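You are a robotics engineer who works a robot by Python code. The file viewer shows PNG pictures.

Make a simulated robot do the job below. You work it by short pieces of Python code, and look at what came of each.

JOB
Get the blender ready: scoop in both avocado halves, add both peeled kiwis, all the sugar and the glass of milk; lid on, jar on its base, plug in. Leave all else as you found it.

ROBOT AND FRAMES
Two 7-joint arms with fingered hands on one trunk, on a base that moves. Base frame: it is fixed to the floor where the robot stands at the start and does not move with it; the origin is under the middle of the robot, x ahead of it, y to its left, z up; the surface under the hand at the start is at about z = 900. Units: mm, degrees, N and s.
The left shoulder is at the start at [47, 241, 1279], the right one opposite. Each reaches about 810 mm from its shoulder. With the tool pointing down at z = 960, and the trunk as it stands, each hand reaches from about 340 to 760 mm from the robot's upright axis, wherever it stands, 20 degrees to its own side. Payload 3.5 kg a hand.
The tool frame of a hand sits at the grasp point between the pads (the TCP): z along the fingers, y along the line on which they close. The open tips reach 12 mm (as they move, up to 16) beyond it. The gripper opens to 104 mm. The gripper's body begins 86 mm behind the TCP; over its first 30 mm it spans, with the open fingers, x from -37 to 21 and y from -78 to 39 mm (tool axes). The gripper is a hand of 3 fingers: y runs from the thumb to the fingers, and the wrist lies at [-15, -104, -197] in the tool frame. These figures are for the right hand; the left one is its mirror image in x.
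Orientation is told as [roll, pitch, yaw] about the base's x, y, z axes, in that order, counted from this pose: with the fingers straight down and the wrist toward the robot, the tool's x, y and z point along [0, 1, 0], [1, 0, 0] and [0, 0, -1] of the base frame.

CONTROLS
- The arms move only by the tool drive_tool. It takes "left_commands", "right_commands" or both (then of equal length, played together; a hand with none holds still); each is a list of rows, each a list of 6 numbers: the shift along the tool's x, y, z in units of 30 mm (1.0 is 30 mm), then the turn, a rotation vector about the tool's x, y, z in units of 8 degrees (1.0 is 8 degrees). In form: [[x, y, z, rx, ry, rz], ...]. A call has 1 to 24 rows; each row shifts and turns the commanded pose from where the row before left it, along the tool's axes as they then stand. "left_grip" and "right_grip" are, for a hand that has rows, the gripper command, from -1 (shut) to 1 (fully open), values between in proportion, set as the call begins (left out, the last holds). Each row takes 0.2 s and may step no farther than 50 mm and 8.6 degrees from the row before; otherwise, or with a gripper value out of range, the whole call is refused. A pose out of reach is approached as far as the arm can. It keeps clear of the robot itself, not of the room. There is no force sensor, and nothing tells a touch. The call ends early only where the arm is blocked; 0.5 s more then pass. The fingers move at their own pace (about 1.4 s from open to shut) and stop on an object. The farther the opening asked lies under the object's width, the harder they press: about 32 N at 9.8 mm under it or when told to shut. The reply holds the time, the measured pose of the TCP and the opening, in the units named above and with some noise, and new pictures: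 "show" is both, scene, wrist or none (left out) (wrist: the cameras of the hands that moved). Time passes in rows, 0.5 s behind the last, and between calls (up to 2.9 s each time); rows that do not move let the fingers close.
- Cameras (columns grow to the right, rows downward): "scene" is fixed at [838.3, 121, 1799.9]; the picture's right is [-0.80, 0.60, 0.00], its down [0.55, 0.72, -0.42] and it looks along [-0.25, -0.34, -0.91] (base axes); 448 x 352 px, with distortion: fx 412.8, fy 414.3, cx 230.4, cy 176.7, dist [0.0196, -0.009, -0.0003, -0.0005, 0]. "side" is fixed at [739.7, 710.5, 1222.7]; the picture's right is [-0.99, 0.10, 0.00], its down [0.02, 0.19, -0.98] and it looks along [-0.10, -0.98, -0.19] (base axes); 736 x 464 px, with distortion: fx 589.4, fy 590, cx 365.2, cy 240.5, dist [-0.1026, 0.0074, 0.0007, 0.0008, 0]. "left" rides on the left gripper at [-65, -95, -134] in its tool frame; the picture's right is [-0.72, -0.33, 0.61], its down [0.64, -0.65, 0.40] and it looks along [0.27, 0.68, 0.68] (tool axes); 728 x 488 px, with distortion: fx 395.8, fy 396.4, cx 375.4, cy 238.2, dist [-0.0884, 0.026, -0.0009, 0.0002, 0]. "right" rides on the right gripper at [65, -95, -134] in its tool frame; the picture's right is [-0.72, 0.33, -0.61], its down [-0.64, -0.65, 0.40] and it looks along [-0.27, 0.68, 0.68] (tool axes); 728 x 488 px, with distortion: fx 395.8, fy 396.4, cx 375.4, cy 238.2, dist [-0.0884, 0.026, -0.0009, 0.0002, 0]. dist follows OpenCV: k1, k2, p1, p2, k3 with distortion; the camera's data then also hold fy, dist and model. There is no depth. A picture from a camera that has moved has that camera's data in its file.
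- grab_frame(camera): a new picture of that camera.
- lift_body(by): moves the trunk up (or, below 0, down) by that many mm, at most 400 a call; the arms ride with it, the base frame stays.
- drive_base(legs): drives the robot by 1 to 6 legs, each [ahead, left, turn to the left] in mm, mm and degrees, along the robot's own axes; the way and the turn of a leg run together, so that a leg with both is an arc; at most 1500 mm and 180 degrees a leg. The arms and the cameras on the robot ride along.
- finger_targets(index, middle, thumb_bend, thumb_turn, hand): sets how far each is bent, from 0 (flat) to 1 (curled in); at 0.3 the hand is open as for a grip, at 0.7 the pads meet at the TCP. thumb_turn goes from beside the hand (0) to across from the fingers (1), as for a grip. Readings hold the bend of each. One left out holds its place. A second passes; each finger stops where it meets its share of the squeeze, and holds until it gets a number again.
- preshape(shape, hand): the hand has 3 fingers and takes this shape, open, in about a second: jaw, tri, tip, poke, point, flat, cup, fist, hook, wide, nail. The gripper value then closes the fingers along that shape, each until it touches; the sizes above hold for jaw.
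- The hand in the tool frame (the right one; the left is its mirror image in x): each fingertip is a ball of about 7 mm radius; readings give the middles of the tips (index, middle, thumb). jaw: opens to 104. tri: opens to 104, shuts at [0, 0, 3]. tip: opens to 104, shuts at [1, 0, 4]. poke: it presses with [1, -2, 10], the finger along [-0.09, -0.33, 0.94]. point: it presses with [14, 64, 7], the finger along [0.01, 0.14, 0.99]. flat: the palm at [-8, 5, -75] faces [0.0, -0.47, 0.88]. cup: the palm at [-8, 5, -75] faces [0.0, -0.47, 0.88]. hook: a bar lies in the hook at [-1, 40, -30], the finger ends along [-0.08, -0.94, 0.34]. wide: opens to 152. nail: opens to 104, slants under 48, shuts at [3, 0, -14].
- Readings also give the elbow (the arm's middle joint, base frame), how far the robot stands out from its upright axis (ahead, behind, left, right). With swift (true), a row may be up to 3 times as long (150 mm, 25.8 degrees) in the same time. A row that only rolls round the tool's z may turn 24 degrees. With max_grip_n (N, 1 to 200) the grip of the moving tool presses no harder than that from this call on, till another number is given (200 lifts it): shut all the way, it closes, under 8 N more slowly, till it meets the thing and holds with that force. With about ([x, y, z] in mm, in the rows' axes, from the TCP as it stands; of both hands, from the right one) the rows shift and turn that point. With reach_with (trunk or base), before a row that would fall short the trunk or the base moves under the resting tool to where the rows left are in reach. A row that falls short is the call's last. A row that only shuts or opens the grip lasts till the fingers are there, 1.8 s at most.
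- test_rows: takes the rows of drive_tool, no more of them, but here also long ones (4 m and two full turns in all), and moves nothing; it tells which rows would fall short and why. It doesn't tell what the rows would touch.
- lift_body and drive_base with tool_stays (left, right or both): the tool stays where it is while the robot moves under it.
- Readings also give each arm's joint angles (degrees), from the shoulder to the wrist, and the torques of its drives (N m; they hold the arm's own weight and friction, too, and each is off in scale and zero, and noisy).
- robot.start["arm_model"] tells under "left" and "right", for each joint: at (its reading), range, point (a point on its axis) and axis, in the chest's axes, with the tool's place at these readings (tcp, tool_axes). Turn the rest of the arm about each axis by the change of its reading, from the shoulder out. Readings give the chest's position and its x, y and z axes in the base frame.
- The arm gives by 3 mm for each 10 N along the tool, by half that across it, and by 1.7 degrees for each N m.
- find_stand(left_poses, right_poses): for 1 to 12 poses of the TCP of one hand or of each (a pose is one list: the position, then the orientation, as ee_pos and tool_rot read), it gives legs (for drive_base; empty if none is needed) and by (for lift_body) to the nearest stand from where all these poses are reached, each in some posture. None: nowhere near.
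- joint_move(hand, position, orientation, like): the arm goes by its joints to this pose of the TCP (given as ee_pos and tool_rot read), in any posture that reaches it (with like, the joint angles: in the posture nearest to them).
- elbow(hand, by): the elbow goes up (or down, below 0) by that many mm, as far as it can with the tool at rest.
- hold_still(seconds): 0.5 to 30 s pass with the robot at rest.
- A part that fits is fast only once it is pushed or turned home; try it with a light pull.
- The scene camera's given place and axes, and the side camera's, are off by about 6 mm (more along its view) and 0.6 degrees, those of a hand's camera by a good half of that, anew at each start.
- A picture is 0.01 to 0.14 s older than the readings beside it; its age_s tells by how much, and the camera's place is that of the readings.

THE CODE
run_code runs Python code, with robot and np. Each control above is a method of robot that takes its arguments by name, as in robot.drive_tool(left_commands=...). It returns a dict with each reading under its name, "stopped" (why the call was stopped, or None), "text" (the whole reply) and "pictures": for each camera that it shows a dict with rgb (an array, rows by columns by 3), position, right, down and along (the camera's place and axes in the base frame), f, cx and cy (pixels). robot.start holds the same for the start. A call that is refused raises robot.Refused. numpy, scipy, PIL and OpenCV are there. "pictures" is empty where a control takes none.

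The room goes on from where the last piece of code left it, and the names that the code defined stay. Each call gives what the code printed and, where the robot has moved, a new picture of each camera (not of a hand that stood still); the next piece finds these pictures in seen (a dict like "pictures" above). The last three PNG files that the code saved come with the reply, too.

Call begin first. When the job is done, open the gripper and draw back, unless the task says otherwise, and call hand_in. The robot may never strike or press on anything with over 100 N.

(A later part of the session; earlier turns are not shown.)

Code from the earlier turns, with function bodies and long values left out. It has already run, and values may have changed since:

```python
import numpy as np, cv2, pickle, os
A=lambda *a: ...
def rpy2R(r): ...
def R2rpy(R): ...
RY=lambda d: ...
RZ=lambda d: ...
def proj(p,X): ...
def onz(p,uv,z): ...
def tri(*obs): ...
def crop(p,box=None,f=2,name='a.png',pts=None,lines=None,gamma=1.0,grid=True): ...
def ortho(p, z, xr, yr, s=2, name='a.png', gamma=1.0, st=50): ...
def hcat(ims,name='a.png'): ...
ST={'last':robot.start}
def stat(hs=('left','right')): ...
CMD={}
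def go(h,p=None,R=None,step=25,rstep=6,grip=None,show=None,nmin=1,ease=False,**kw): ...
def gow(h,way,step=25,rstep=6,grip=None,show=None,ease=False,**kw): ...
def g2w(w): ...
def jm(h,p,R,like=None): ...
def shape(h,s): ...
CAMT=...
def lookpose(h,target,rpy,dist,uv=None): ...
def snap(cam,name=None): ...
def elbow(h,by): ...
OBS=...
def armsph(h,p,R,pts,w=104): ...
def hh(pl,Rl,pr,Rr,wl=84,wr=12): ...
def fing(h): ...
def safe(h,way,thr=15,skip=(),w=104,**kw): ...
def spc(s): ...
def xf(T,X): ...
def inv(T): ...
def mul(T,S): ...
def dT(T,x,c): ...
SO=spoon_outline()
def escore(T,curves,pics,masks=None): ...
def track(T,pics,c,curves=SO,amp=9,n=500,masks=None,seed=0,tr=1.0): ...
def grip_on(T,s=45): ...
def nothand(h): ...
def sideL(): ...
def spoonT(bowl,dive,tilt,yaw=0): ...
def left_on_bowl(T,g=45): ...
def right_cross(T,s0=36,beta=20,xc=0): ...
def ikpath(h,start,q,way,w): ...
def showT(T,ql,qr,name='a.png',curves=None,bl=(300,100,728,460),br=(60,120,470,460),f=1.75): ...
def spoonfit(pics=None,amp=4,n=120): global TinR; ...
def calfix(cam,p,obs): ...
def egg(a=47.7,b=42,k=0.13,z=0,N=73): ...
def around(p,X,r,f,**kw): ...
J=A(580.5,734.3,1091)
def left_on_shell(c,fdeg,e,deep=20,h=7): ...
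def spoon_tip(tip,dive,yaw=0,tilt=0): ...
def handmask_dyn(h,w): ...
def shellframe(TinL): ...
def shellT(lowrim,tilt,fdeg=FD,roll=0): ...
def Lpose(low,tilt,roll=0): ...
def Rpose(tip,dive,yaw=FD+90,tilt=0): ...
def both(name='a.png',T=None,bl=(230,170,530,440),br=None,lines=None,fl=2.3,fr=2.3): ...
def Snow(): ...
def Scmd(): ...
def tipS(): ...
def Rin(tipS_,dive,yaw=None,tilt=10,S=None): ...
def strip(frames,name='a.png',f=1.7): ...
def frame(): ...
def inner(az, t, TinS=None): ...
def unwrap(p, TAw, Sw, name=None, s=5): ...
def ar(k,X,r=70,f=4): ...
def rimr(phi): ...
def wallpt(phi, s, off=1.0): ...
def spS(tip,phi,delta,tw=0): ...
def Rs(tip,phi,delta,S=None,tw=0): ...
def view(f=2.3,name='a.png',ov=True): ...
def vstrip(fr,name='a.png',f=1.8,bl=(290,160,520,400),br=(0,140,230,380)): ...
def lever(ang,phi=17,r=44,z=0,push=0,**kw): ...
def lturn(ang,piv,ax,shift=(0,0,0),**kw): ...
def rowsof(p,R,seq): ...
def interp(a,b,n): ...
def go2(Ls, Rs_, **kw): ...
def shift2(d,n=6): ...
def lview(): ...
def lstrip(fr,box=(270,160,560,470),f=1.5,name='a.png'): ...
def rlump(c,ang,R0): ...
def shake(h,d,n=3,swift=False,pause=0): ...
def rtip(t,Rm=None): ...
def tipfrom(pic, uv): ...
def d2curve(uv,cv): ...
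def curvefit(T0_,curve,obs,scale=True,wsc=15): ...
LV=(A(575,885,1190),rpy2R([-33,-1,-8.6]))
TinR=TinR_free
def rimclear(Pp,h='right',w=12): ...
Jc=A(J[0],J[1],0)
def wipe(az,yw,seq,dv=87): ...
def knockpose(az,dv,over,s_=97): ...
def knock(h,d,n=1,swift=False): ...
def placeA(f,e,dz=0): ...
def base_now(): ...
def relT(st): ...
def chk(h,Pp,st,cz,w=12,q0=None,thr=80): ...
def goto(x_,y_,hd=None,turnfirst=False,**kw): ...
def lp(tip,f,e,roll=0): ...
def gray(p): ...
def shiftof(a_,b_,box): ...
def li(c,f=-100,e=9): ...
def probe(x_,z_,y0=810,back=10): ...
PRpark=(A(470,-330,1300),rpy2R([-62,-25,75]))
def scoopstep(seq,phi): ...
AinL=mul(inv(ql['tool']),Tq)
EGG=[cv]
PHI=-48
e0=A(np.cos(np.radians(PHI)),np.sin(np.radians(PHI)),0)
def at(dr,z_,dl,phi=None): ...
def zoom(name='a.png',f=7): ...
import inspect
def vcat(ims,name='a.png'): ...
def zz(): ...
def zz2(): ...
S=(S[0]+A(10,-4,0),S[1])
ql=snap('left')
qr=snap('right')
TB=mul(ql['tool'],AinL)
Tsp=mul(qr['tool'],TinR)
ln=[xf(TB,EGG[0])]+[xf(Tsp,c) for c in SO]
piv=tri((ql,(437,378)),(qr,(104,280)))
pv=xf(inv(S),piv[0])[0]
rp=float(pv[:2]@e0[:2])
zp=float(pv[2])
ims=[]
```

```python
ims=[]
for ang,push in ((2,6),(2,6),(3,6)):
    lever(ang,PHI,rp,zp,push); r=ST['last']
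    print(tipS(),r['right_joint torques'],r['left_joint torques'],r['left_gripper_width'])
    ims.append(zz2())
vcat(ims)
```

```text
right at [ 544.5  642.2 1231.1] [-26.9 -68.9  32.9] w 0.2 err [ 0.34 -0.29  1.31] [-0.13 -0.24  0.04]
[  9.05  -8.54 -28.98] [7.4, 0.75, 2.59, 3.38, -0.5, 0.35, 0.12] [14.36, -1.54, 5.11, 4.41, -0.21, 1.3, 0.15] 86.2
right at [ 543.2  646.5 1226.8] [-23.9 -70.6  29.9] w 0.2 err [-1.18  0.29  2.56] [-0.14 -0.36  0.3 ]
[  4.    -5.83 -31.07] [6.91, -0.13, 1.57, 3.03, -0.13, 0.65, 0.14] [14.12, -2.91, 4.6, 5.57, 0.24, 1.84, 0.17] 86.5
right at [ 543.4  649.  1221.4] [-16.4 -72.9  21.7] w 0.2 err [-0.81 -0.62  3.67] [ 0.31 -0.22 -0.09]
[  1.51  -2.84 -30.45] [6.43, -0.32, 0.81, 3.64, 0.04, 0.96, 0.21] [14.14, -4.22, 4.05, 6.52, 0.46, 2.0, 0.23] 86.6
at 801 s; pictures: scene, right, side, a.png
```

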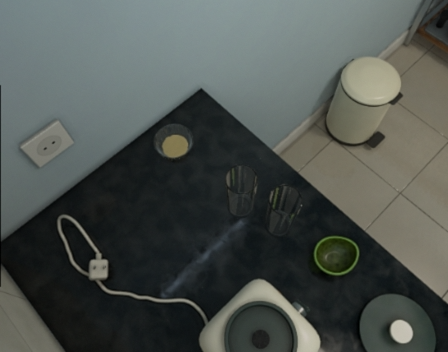

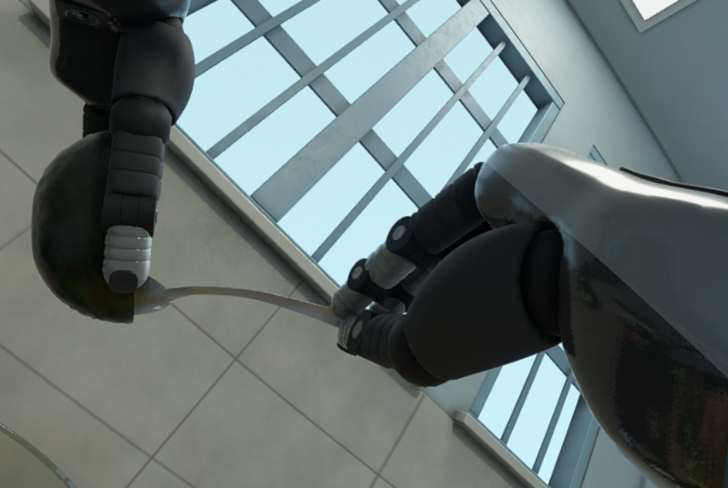

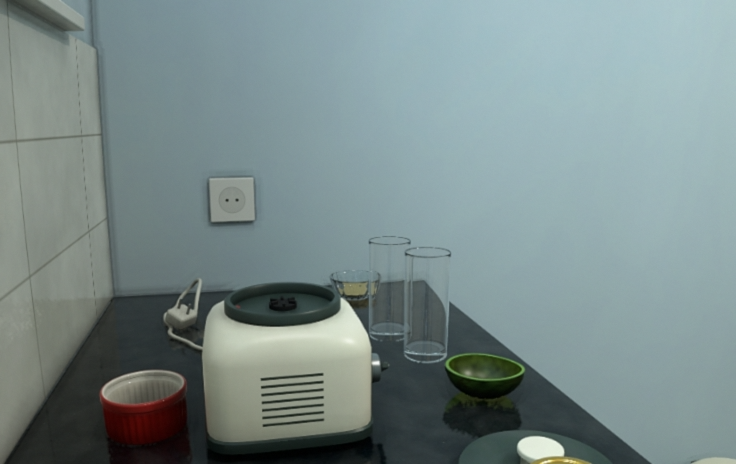

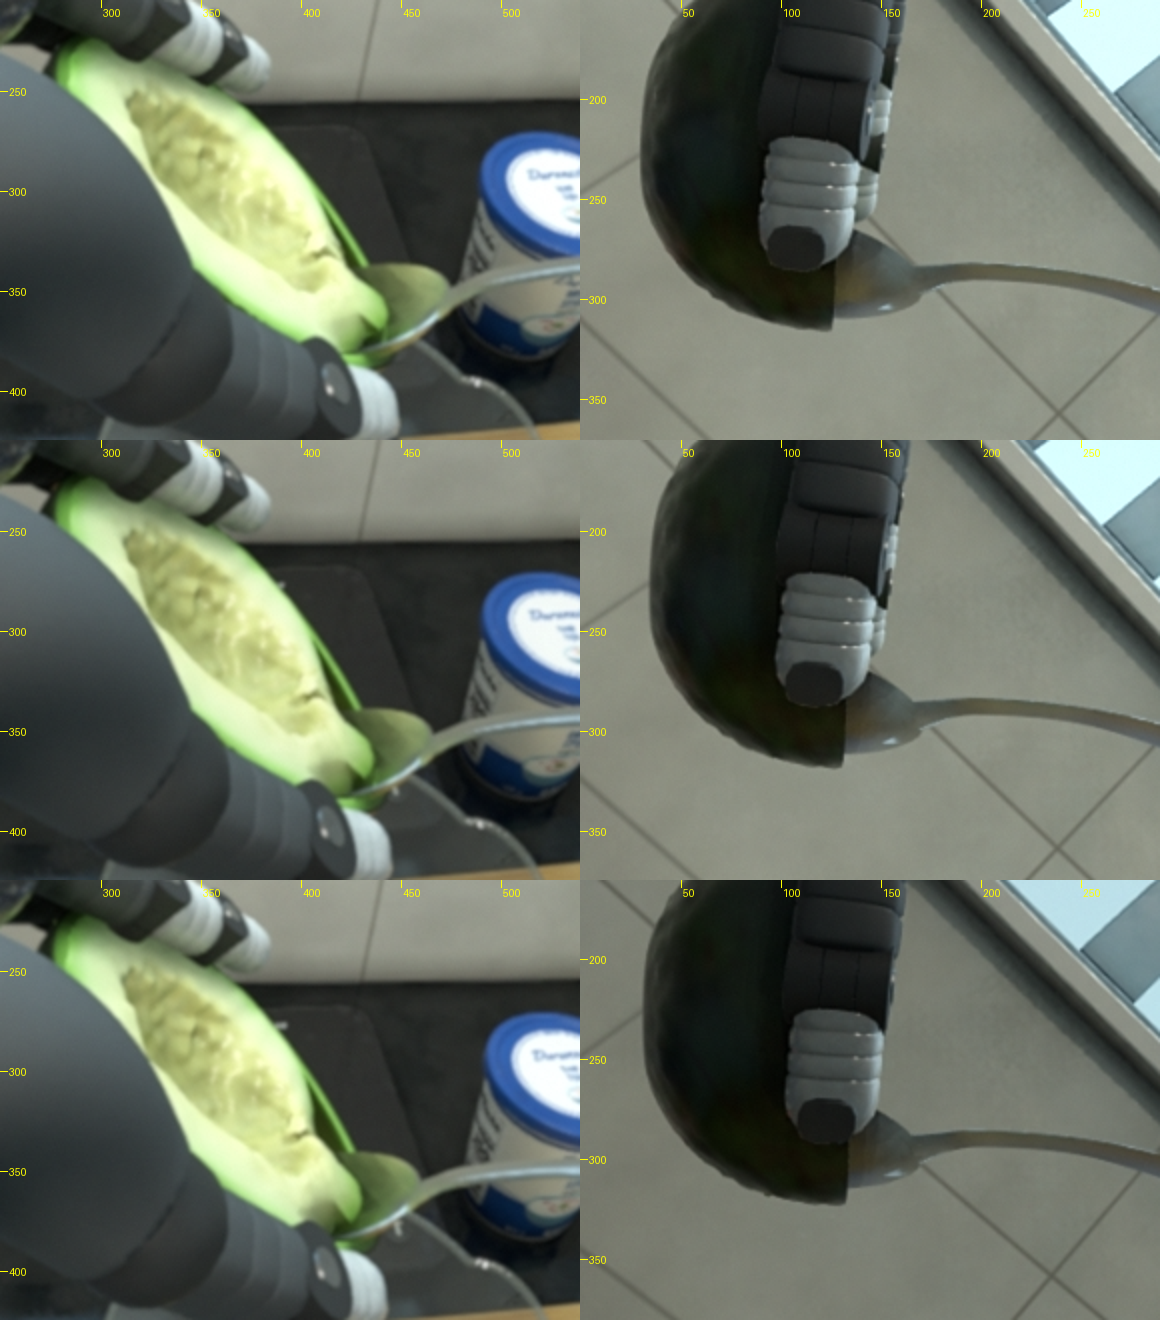

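```python
for dl in (10,0): 
    p,R=at(-62,-22,dl); print(dl,p.round(),chk('right',(p,R),base_now(),ST['last']['chest position'][2],w=5),hh(*CMD['left'],p,R))
ims=[]
for ang,push in ((6,-1),(6,0),(6,0)):
    lever(ang,PHI,rp,zp,push); r=ST['last']
    print(tipS(),r['right_joint torques'],r['left_joint torques'],r['left_gripper_width'],r['right_joint angles'])
    ims.append(zz2())
vcat(ims)
```

```text
10 [ 532.  656. 1160.] ([22, 14, -65, 97, -99, -87, 119], 0.1, {'jar': (46, 'hand10')}) (55, 'hand11', 'hand11')
0 [ 530.  663. 1138.] ([22, 7, -65, 84, -102, -95, 132], 0.1, {'jar': (26, 'hand10')}) (56, 'hand11', 'hand8')
right at [ 540.8  647.1 1211.3] [  0.  -76.5   4.6] w 0.2 err [0.2  1.15 1.11] [-0.01 -0.32  0.02]
[ -1.49   2.66 -31.45] [7.21, 0.39, 2.85, 3.95, -0.87, -0.02, 0.11] [11.9, -0.96, 4.32, 3.33, -0.41, 0.71, -0.03] 63.8 [27.5, 29.7, -65.1, 121.4, -74.6, -71.6, 84.0]
right at [ 537.3  644.7 1204. ] [ 26.1 -77.8 -22.4] w 0.2 err [-0.24  0.72  2.11] [ 0.15 -0.07 -0.13]
[ -3.     3.84 -25.01] [7.38, -0.16, 2.95, 4.9, -0.78, 0.03, 0.04] [12.37, -0.43, 4.49, 3.59, -0.33, 0.79, -0.09] 33.4 [25.6, 27.8, -65.3, 118.1, -80.7, -74.3, 91.4]
right at [ 533.2  643.4 1194.5] [ 52.9 -76.7 -49.9] w 0.2 err [-1.6   0.53  1.18] [ 0.2  -0.27 -0.09]
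[ -4.46   3.95 -20.77] [7.4, -0.49, 2.3, 4.63, -0.77, 0.06, 0.0] [12.52, -0.76, 4.24, 3.73, -0.4, 0.76, -0.01] 1.6 [24.3, 25.4, -65.8, 113.4, -86.5, -77.6, 99.3]
at 808 s; pictures: scene, right, left, side, a.png
```

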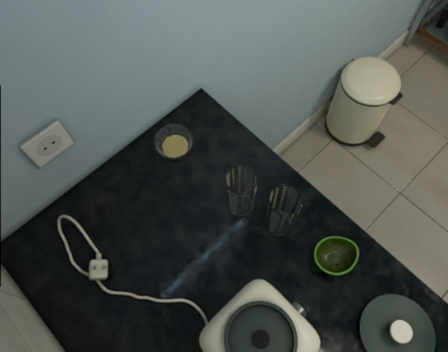

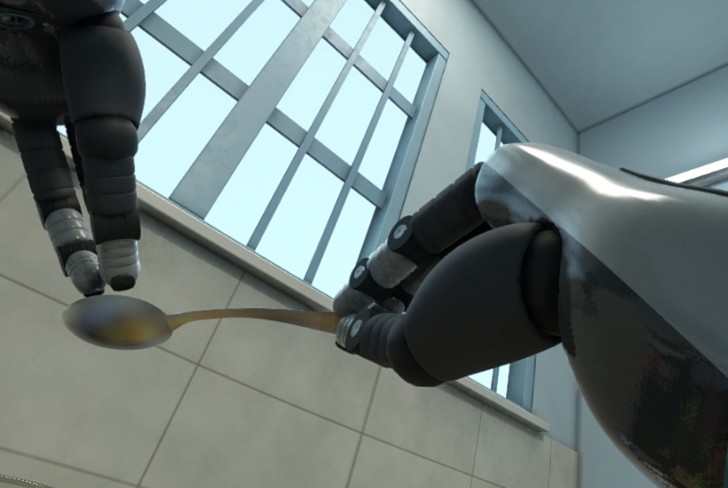

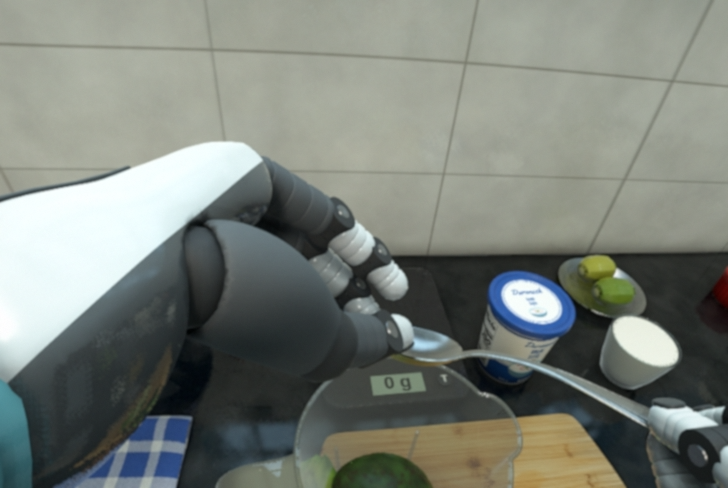

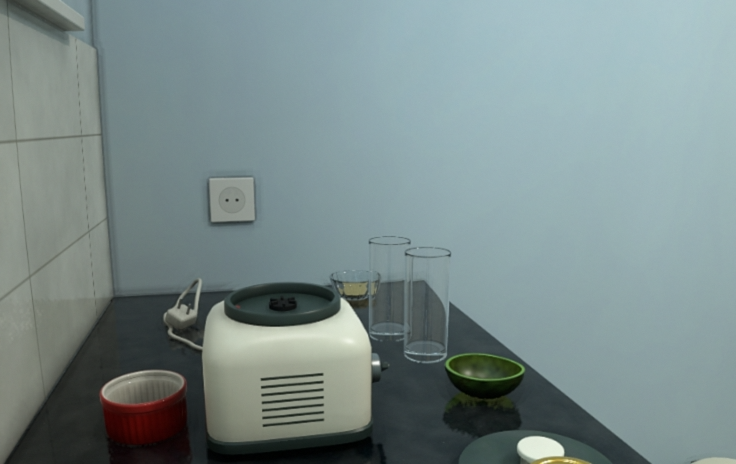

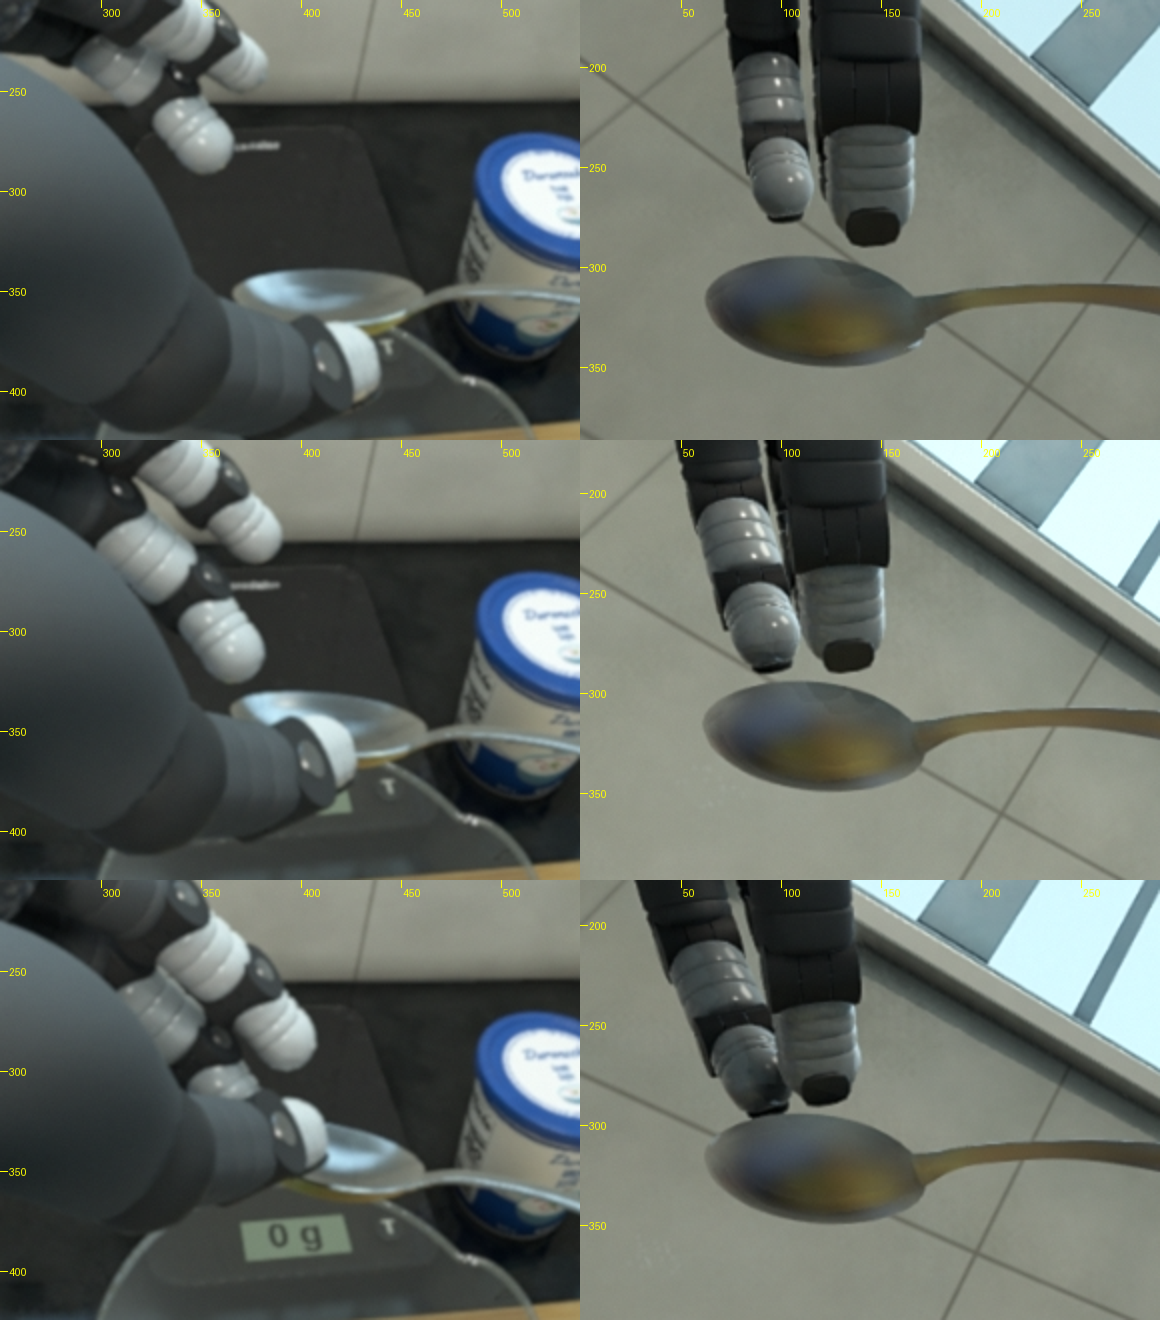

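```python
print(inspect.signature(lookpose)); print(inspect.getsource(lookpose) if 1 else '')
print(PRpark, LV)
print(J,Jc,OBS['jar'])
ql=snap('left'); crop(ql,(200,340,560,488),4,'a.png')
stat()
```

```text
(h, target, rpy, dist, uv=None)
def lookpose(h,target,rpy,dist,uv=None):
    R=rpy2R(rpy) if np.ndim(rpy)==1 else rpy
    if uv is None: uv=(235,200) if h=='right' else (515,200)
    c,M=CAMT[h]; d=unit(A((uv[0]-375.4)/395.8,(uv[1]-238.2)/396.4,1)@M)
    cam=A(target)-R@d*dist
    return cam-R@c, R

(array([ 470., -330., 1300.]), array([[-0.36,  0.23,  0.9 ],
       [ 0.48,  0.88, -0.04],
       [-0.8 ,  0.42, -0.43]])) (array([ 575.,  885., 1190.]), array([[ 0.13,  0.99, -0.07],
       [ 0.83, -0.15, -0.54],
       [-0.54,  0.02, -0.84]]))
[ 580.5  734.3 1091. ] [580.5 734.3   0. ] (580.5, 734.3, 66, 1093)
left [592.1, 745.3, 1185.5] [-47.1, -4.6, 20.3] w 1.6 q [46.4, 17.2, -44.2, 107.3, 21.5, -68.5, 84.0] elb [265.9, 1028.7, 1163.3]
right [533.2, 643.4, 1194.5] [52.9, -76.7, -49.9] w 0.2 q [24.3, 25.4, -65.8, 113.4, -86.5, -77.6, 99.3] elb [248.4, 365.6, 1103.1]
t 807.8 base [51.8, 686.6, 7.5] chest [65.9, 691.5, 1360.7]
at 808 s; pictures: a.png
```

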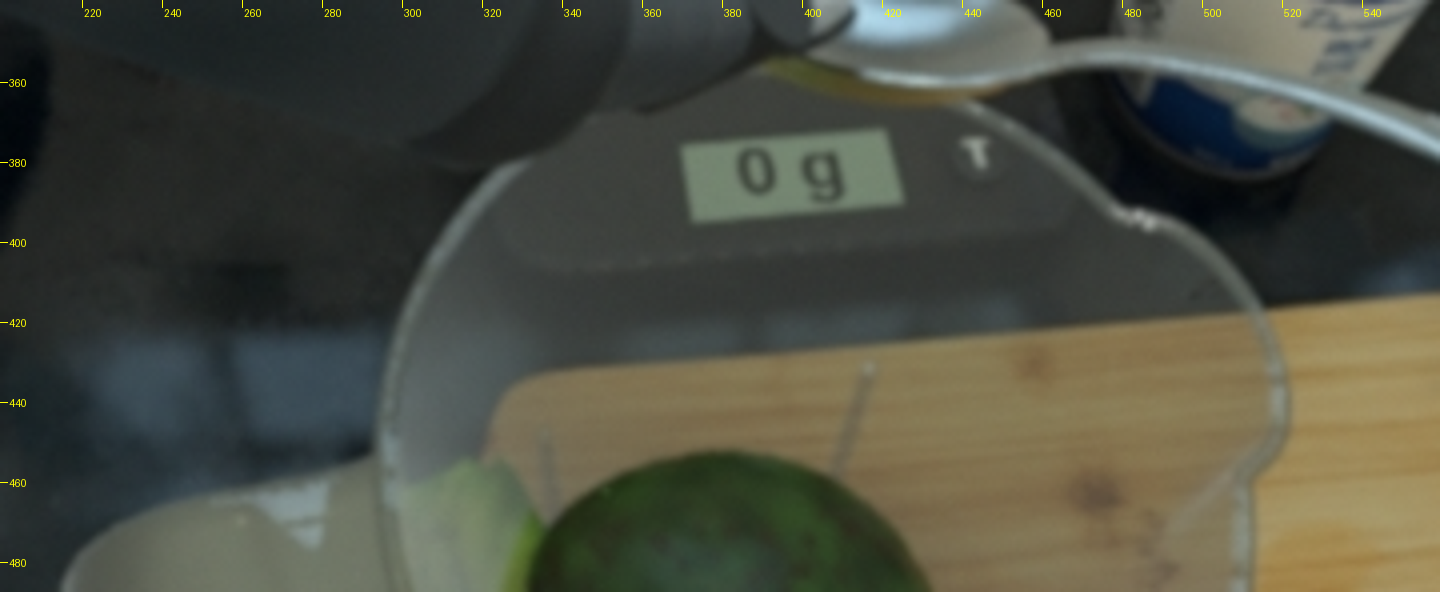

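```python
p,R=CMD['right']; a=R@TinR[1][:,0]
go('right',p-a*50+A(0,0,-4),R,step=15)
p,R=CMD['right']
pk=relT(PRpark) if 0 else None
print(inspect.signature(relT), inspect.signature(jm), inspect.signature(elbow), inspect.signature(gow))
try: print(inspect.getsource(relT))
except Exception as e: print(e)
print(OBS)
```

```text
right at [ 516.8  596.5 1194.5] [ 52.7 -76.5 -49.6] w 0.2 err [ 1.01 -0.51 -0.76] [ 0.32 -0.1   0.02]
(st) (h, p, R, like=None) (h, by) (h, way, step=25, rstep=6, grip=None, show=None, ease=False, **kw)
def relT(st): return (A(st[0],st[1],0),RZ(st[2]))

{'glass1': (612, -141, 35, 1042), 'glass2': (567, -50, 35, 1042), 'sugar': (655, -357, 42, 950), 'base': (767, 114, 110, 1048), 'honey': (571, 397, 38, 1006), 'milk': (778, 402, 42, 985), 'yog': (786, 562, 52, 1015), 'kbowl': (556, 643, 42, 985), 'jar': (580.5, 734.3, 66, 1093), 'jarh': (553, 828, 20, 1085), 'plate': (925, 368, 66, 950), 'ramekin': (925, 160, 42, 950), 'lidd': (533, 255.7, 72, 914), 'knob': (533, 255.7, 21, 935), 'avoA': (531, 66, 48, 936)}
at 809 s; pictures: scene, right, side
```

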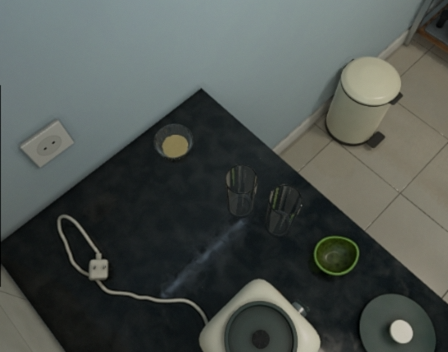

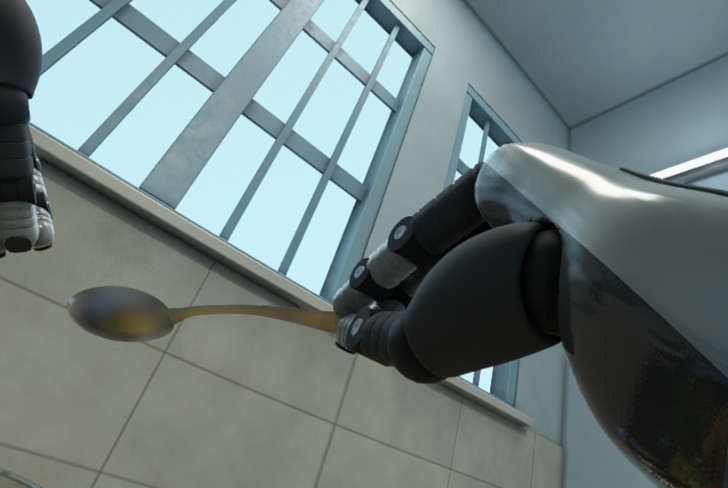

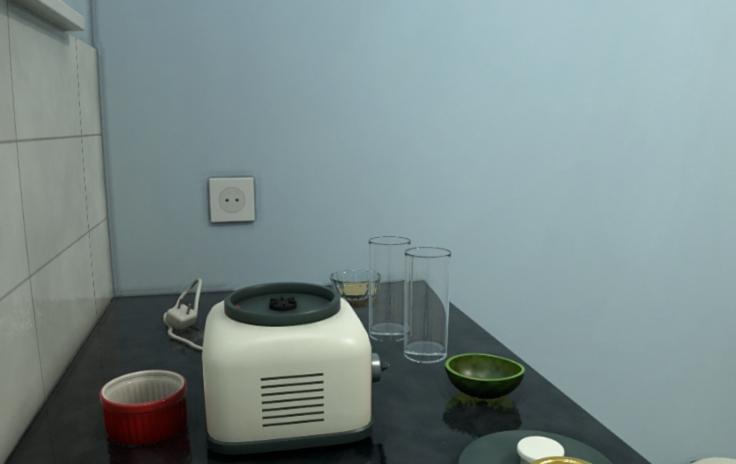

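```python
pk=mul(relT(base_now()),PRpark); print(pk[0],R2rpy(pk[1]))
p,R=CMD['right']
mid=at(0,0,80); 
safe('right',[(p+A(0,-30,70),mid[1]),pk],thr=15,w=5,step=25,rstep=6)
J0=A(580,727,980)
for rpy in ([-47,-5,20],[-30,20,10],[-20,35,0],[0,45,0],[-20,45,20]):
    pl=lookpose('left',J0,rpy,330); c,M=CAMT['left']; cam=pl[0]+pl[1]@c
    print(rpy,pl[0].round(),cam.round(),chk('left',pl,base_now(),1361,w=5))
```

```text
[ 560.85  420.67 1300.  ] [-62.  -25.   82.5]
Traceback (most recent call last):
  File "code192", line 5, in <module>
    safe('right',[(p+A(0,-30,70),mid[1]),pk],thr=15,w=5,step=25,rstep=6)
    ~~~~^^^^^^^^^^^^^^^^^^^^^^^^^^^^^^^^^^^^^^^^^^^^^^^^^^^^^^^^^^^^^^^^
  File "code44", line 10, in safe
    if bad or worst>3: raise RuntimeError('unsafe %s ikerr %.1f q %s'%(bad,worst,np.round(q)))
                       ^^^^^^^^^^^^^^^^^^^^^^^^^^^^^^^^^^^^^^^^^^^^^^^^^^^^^^^^^^^^^^^^^^^^^^^
RuntimeError: unsafe {} ikerr 31.8 q [ 80.  98. -81. 129.  57.  -2. -21.]
at 809 s; pictures: none, as the robot has not moved
```

```python
for tip,dv,yw in (((540,560,1130),80,60),((540,560,1130),70,60),((520,520,1130),75,50),((560,520,1120),75,40)):
    try:
        pr=Rpose(tip,dv,yw,0); print(tip,dv,yw,pr[0].round(),R2rpy(pr[1]).round(),chk('right',pr,base_now(),1361,w=5))
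    except Exception as e: print(e)
print(at(0,0,95)[0],R2rpy(at(0,0,95)[1]), (at(0,0,95)[1]@TinR[1])[:,0])
pr=at(0,0,100); pr=(pr[0]+A(-20,-170,-20),pr[1]); print(pr[0],chk('right',pr,base_now(),1361,w=5))
J0=A(580,727,980)
for rpy in ([-47,-5,20],[-30,20,10],[-20,35,0],[0,45,0],[-20,45,20]):
    pl=lookpose('left',J0,rpy,330); c,M=CAMT['left']; cam=pl[0]+pl[1]@c
    print(rpy,pl[0].round(),cam.round(),chk('left',pl,base_now(),1361,w=5))
```

```text
(540, 560, 1130) 80 60 [ 559.  544. 1264.] [-63. -22. 151.] ([115, 50, -145, 79, -151, -82, 170], 48.9, {})
(540, 560, 1130) 70 60 [ 579.  533. 1258.] [-63. -32. 151.] ([108, 48, -145, 73, -143, -89, 170], 62.7, {})
(520, 520, 1130) 75 50 [ 545.  494. 1261.] [-63. -27. 141.] ([115, 62, -145, 86, -150, -78, 170], 55.3, {})
(560, 520, 1120) 75 40 [ 580.  490. 1251.] [-63. -27. 131.] ([116, 63, -145, 89, -145, -67, 170], 45.0, {})
[ 579.12  673.07 1311.12] [-47.76 -25.97  60.57] [-0.11  0.31 -0.94]
[ 564.4   513.46 1293.5 ] ([71, 72, -59, 140, 32, -58, 18], 0.1, {})
[-47, -5, 20] [ 432.  833. 1003.] [ 313.  846. 1133.] ([3, 42, -41, 124, 0, -39, 93], 0.0, {'jarh': (70, 'hand6')})
[-30, 20, 10] [ 488.  847. 1084.] [ 449.  851. 1256.] ([43, 36, -42, 110, 55, -82, 68], 0.0, {'jar': (61, 'hand8'), 'jarh': (16, 'hand7')})
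[-20, 35, 0] [ 553.  846. 1117.] [ 560.  831. 1293.] ([68, 18, -51, 68, 68, -96, 43], 0.0, {'jar': (36, 'hand8'), 'jarh': (8, 'hand8')})
[0, 45, 0] [ 601.  806. 1144.] [ 629.  741. 1306.] ([91, -16, -61, 4, 60, -97, 12], 35.0, {'jar': (29, 'hand8'), 'jarh': (47, 'hand8')})
[-20, 45, 20] [ 536.  838. 1119.] [ 577.  836. 1291.] ([63, 18, -44, 73, 65, -103, 66], 0.1, {'jar': (35, 'hand8'), 'jarh': (10, 'hand8')})
at 809 s; pictures: none, as the robot has not moved
```

```python
p,R=CMD['right']
safe('right',[(p+A(10,-30,60),at(0,0,60)[1]),pr],thr=15,w=5,step=25,rstep=6)
cands=[]
for rpy in ([-20,35,0],[-20,30,10],[-25,25,10]):
  for uv in ((515,200),(470,330),(420,400)):
    R=rpy2R(rpy); c,M=CAMT['left']; cam=A(572,760,1330); pl=(cam-R@c,R)
    d=R.T@(A(580,727,980)-cam); dc=M@d
    print(rpy,pl[0].round(),(dc[:2]/dc[2]*396+A(375,238)).round(),chk('left',pl,base_now(),1361,w=5)); break
```

```text
Traceback (most recent call last):
  File "code194", line 3, in <module>
    safe('right',[(p+A(10,-30,60),at(0,0,60)[1]),pr],thr=15,w=5,step=25,rstep=6)
    ~~~~^^^^^^^^^^^^^^^^^^^^^^^^^^^^^^^^^^^^^^^^^^^^^^^^^^^^^^^^^^^^^^^^^^^^^^^^
  File "code44", line 10, in safe
    if bad or worst>3: raise RuntimeError('unsafe %s ikerr %.1f q %s'%(bad,worst,np.round(q)))
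                       ^^^^^^^^^^^^^^^^^^^^^^^^^^^^^^^^^^^^^^^^^^^^^^^^^^^^^^^^^^^^^^^^^^^^^^^
RuntimeError: unsafe {} ikerr 12.2 q [ 84.  73. -74. 139.  31. -54.  22.]
at 809 s; pictures: none, as the robot has not moved
```

```python
p,R=CMD['right']
R60=at(0,0,60)[1]; R100=at(0,0,100)[1]
pr=(A(610,540,1295),R100)
safe('right',[(p+A(30,0,50),R60),(A(590,580,1290),R100),pr],thr=15,w=5,step=25,rstep=6)
for rpy in ([-20,35,0],[-20,30,10],[-25,25,10]):
    R=rpy2R(rpy); c,M=CAMT['left']; cam=A(572,760,1330); pl=(cam-R@c,R)
    d=R.T@(A(580,727,980)-cam); dc=M@d
    print(rpy,pl[0].round(),(dc[:2]/dc[2]*396+A(375,238)).round(),chk('left',pl,base_now(),1361,w=5))
```

```text
right at [ 609.4  539.5 1296. ] [-48.2 -21.4  62. ] w 0.2 err [-0.6 -0.5  1. ] [ 0.24 -0.14  0.1 ]
[-20, 35, 0] [ 565.  775. 1154.] [438. 259.] ([74, 7, -51, 61, 66, -98, 48], 0.0, {'jar': (38, 'hand8'), 'jarh': (55, 'hand8')})
[-20, 30, 10] [ 577.  776. 1154.] [459. 296.] ([71, 9, -49, 69, 58, -96, 59], 0.0, {'jar': (38, 'hand8'), 'jarh': (57, 'hand8')})
[-25, 25, 10] [ 594.  766. 1155.] [449. 344.] ([69, 10, -48, 72, 56, -90, 61], 0.2, {'jar': (40, 'hand8'), 'jarh': (70, 'hand8')})
at 812 s; pictures: scene, right, side
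```

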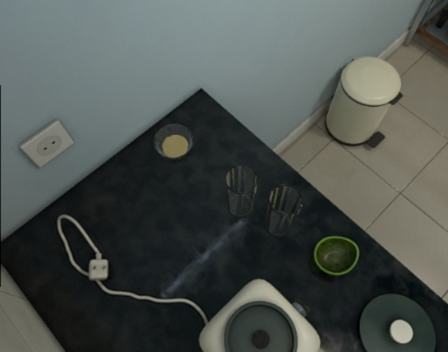

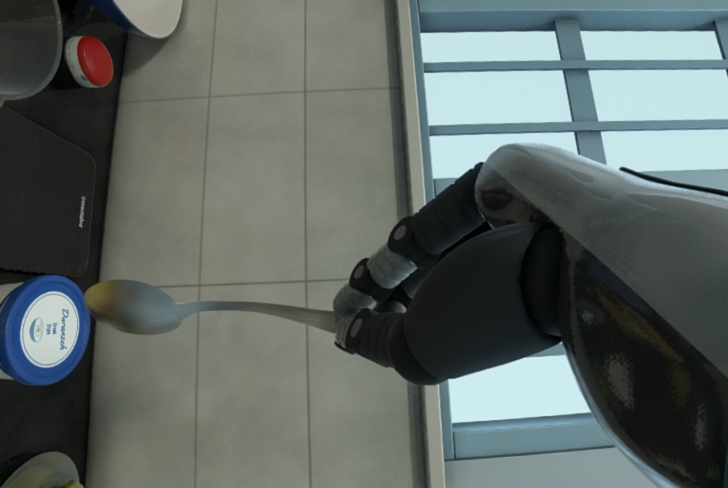

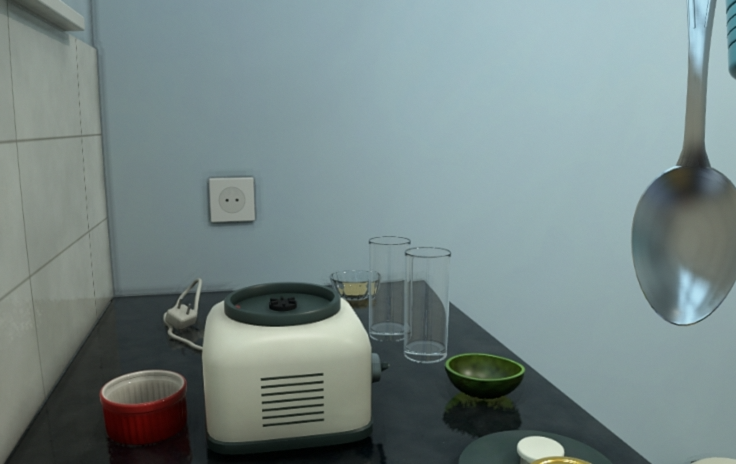

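```python
R=rpy2R([-20,35,0]); c,M=CAMT['left']; cam=A(575,738,1320); pl=(cam-R@c,R)
R=rpy2R([-30,35,0]); pl=(cam-R@c,R); d=R.T@(A(580,727,980)-cam); dc=M@d
print(pl[0],(dc[:2]/dc[2]*396+A(375,238)).round(),chk('left',pl,base_now(),1361,w=5))
R=rpy2R([-12,38,0]); pl=(cam-R@c,R); d=R.T@(A(580,727,980)-cam); dc=M@d
print(pl[0],(dc[:2]/dc[2]*396+A(375,238)).round(),chk('left',pl,base_now(),1361,w=5))
safe('left',[pl],thr=12,w=5)
q1=snap('left','jtop'); uv=proj(q1,A(580,727,1030))[0]; around(q1,A(580,727,1030),150,4,'a.png') if 0 else crop(q1,(uv[0]-150,uv[1]-130,uv[0]+150,uv[1]+130),4,'a.png',gamma=.8)
```

```text
[ 567.62  727.29 1143.83] [367. 298.] ([69, 5, -48, 63, 65, -92, 55], 0.1, {'jar': (27, 'hand8')})
[ 560.84  773.72 1147.58] [445. 232.] ([78, 2, -55, 52, 64, -101, 42], 0.1, {'jar': (31, 'hand8'), 'jarh': (49, 'hand8')})
left at [ 562.3  775.1 1148.1] [-12.2  38.2  -0.1] w 0.0 err [1.46 1.38 0.52] [-0.16  0.2   0.02]
at 815 s; pictures: scene, left, side, a.png
```

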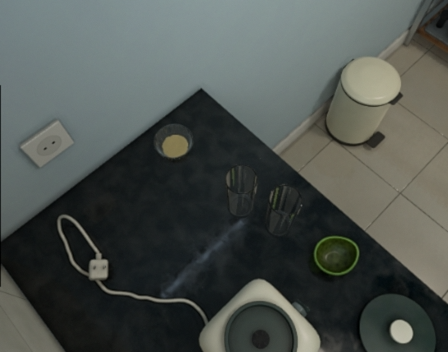

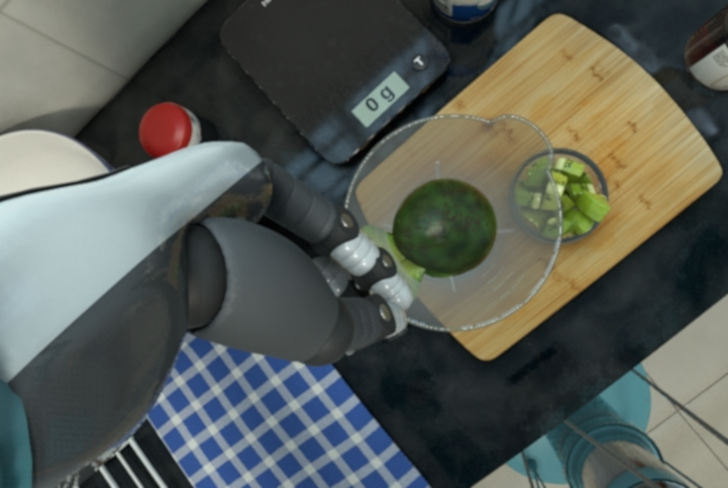

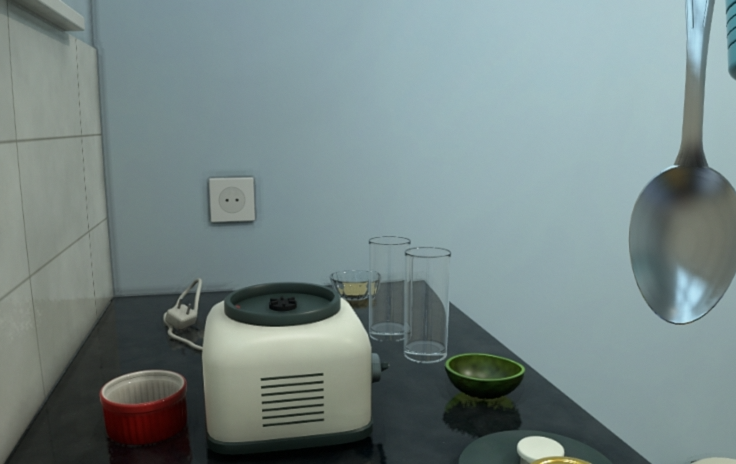

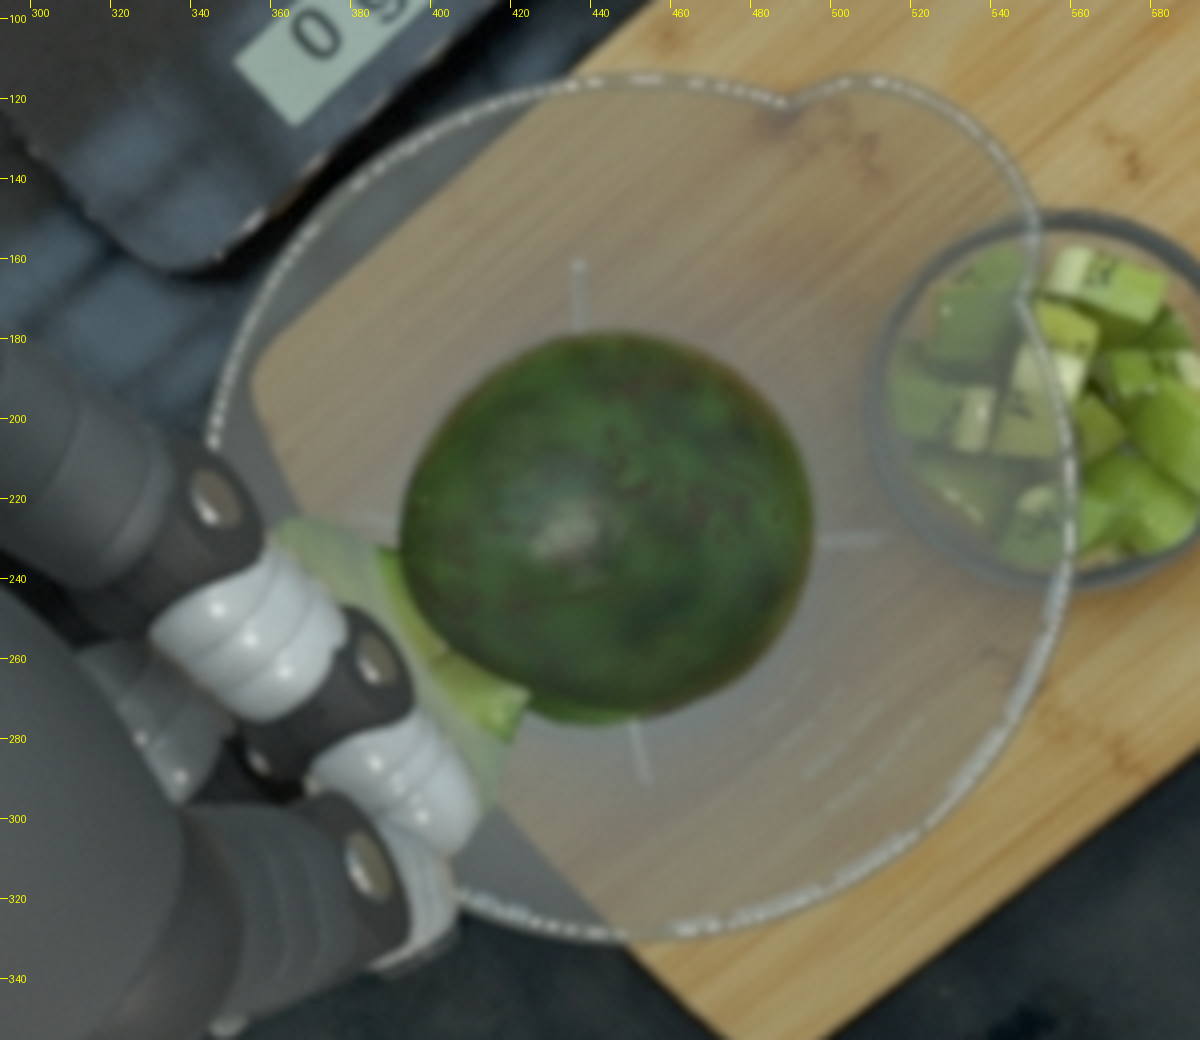

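```python
rimuv=[(346,200),(360,162),(400,128),(440,116),(470,117),(560,215),(555,260),(530,300),(490,322),(450,329),(410,321)]
pts=np.array([onz(q1,uv,1091) for uv in rimuv]); 
Am=np.c_[2*pts[:,0],2*pts[:,1],np.ones(len(pts))]; s=np.linalg.lstsq(Am,pts[:,0]**2+pts[:,1]**2,rcond=None)[0]; print('rim',s[:2],np.sqrt(s[2]+s[0]**2+s[1]**2))
for rpy,dist,uv in (([-47,-5,20],300,None),([-55,-15,20],280,None),([-50,-20,0],280,None),([-60,-20,20],250,(515,260))):
    pl=lookpose('left',A(580,727,975),rpy,dist,uv); c,M=CAMT['left']; cam=pl[0]+pl[1]@c
    print(rpy,pl[0].round(),cam.round(),chk('left',pl,base_now(),1361,w=5))
```

```text
rim [579.26 725.11] 61.135143359430295
[-47, -5, 20] [456. 822. 984.] [ 337.  836. 1114.] ([6, 36, -41, 117, 2, -37, 88], 0.0, {'counter': (66, 'hand8'), 'jar': (65, 'hand8'), 'jarh': (43, 'hand6')})
[-55, -15, 20] [477. 816. 946.] [ 335.  841. 1047.] ([-1, 25, -33, 99, -1, -10, 76], 0.0, {'counter': (30, 'hand8'), 'jar': (44, 'hand8'), 'jarh': (25, 'hand7')})
[-50, -20, 0] [513. 846. 950.] [ 378.  907. 1045.] ([47, 44, -91, 84, 67, 18, 40], 0.1, {'counter': (35, 'hand8'), 'jar': (44, 'hand8'), 'jarh': (-1, 'hand8')})
[-60, -20, 20] [521. 809. 960.] [ 369.  843. 1043.] ([7, 23, -35, 89, 12, 0, 65], 0.0, {'counter': (45, 'hand8'), 'jar': (10, 'hand8'), 'jarh': (-18, 'hand7')})
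at 815 s; pictures: none, as the robot has not moved
```

```python
J=A(579.3,725.3,1091); Jc=A(579.3,725.3,0); OBS['jar']=(579.3,725.3,66,1093); OBS['jarh']=(551.5,820,20,1085)
pl=lookpose('left',A(580,727,975),[-52,-12,15],300,None); print(pl[0],chk('left',pl,base_now(),1361,w=5))
safe('left',[(A(500,840,1170),rpy2R([-40,5,15])),(A(450,850,1100),pl[1]),pl],thr=15,w=5)
q2=snap('left','jside'); uv=proj(q2,A(580,727,1000))[0]; crop(q2,(uv[0]-150,uv[1]-140,uv[0]+150,uv[1]+130),4,'a.png',gamma=.7)
```

```text
[466.37 833.54 962.26] ([3, 35, -36, 105, 15, -15, 69], 0.2, {'counter': (46, 'hand8'), 'jar': (69, 'hand8'), 'jarh': (39, 'hand7')})
left at [467.7 832.9 963.7] [-52.2 -11.9  14.8] w 0.0 err [ 1.33 -0.64  1.44] [-0.21  0.05 -0.24]
at 819 s; pictures: scene, left, side, a.png
```

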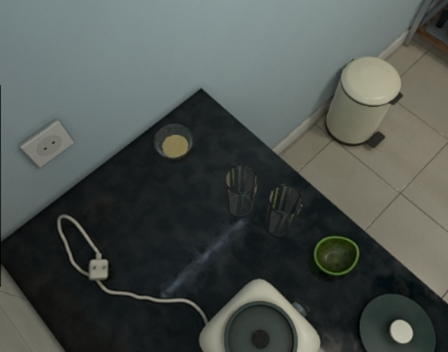

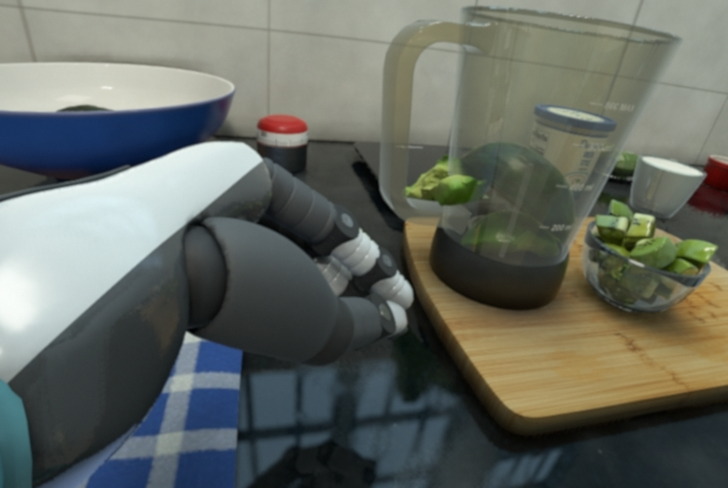

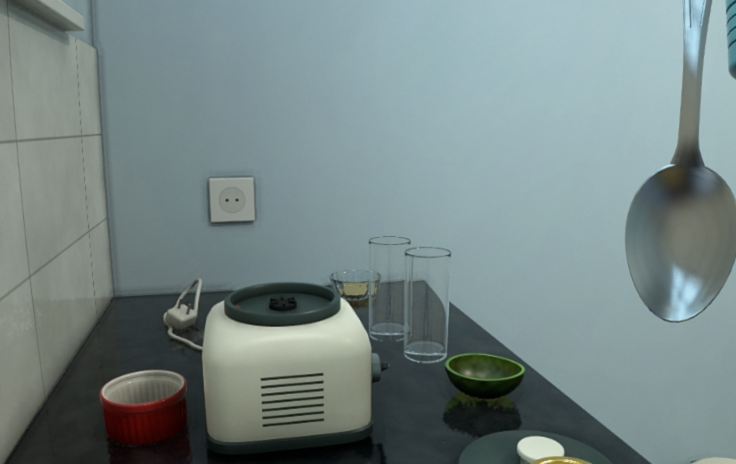

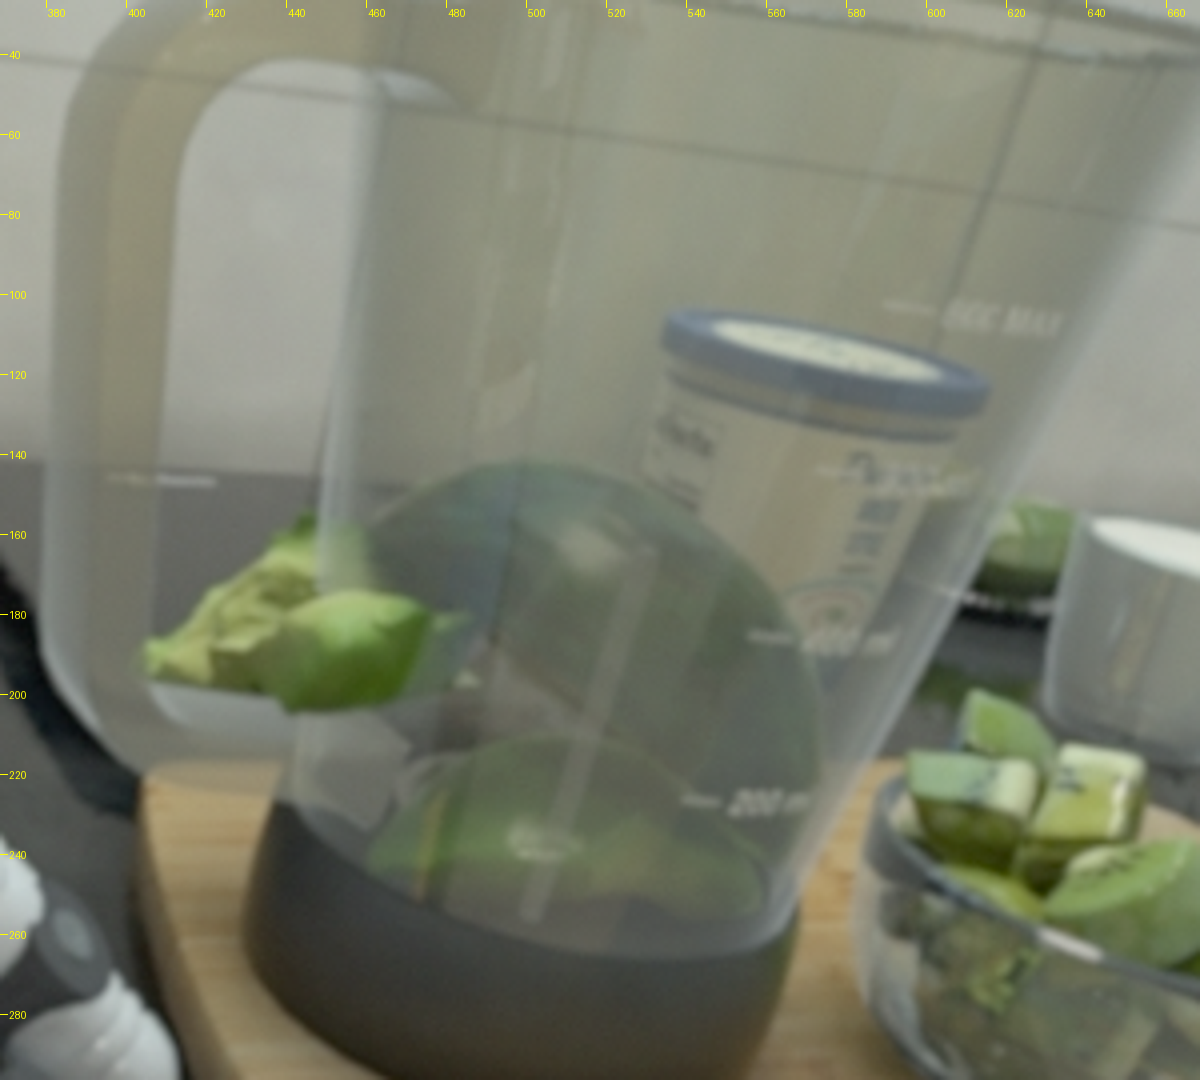

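```python
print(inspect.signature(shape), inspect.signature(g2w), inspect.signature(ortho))
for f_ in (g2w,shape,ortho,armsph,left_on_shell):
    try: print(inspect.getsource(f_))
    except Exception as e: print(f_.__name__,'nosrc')
def Lh(hd,pitch=0,roll=0):
    # left tool frame: z heading hd, pitched down; y to the left; roll about z
    R=np.c_[A(0,0,-1),A(0,1,0),A(1,0,0)]
    return RZ(hd)@RY(pitch)@R@RZ(roll)
pw=(A(440,760,1060),Lh(0,10))
print(chk('left',pw,base_now(),1361,w=104))
for hd in (-10,0,10,20):
  for pt in (0,15):
    g=(A(579.3,725.3,1033),Lh(hd,pt)); print(hd,pt,chk('left',g,base_now(),1361,w=104))
```

```text
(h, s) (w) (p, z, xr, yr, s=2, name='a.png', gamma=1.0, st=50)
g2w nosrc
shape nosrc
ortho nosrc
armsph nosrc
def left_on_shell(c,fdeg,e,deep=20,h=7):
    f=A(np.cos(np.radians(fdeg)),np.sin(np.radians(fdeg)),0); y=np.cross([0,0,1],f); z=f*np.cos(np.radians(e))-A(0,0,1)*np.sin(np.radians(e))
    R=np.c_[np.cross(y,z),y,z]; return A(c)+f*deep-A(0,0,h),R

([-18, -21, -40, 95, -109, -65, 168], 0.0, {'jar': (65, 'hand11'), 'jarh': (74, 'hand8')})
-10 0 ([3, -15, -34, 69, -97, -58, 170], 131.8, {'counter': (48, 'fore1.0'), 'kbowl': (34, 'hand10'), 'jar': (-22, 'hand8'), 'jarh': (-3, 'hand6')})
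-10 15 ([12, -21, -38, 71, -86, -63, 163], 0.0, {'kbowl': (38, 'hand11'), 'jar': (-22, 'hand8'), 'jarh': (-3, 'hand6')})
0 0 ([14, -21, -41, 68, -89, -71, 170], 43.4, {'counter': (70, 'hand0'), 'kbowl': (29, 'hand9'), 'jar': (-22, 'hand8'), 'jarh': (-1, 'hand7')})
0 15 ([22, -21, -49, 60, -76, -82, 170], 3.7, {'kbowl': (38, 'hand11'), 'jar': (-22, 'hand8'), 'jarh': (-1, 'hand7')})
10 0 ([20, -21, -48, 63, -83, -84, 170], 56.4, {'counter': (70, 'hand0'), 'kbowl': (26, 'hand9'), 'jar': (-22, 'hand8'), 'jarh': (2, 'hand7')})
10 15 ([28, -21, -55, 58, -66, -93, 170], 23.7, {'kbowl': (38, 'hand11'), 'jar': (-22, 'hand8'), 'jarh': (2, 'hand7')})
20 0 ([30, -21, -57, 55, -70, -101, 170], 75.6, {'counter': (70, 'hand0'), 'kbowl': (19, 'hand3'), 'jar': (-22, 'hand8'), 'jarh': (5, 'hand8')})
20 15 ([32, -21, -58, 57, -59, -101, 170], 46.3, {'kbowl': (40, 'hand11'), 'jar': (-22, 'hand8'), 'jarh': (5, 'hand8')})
at 819 s; pictures: none, as the robot has not moved
```

```python
am=robot.start['arm_model']['left']
print([ (j['range']) for j in (am['joints'] if isinstance(am,dict) and 'joints' in am else am)] if 1 else 0)
```

```text
Traceback (most recent call last):
  File "code200", line 3, in <module>
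    print([ (j['range']) for j in (am['joints'] if isinstance(am,dict) and 'joints' in am else am)] if 1 else 0)
             ~^^^^^^^^^
TypeError: string indices must be integers, not 'str'
at 819 s; pictures: none, as the robot has not moved
```

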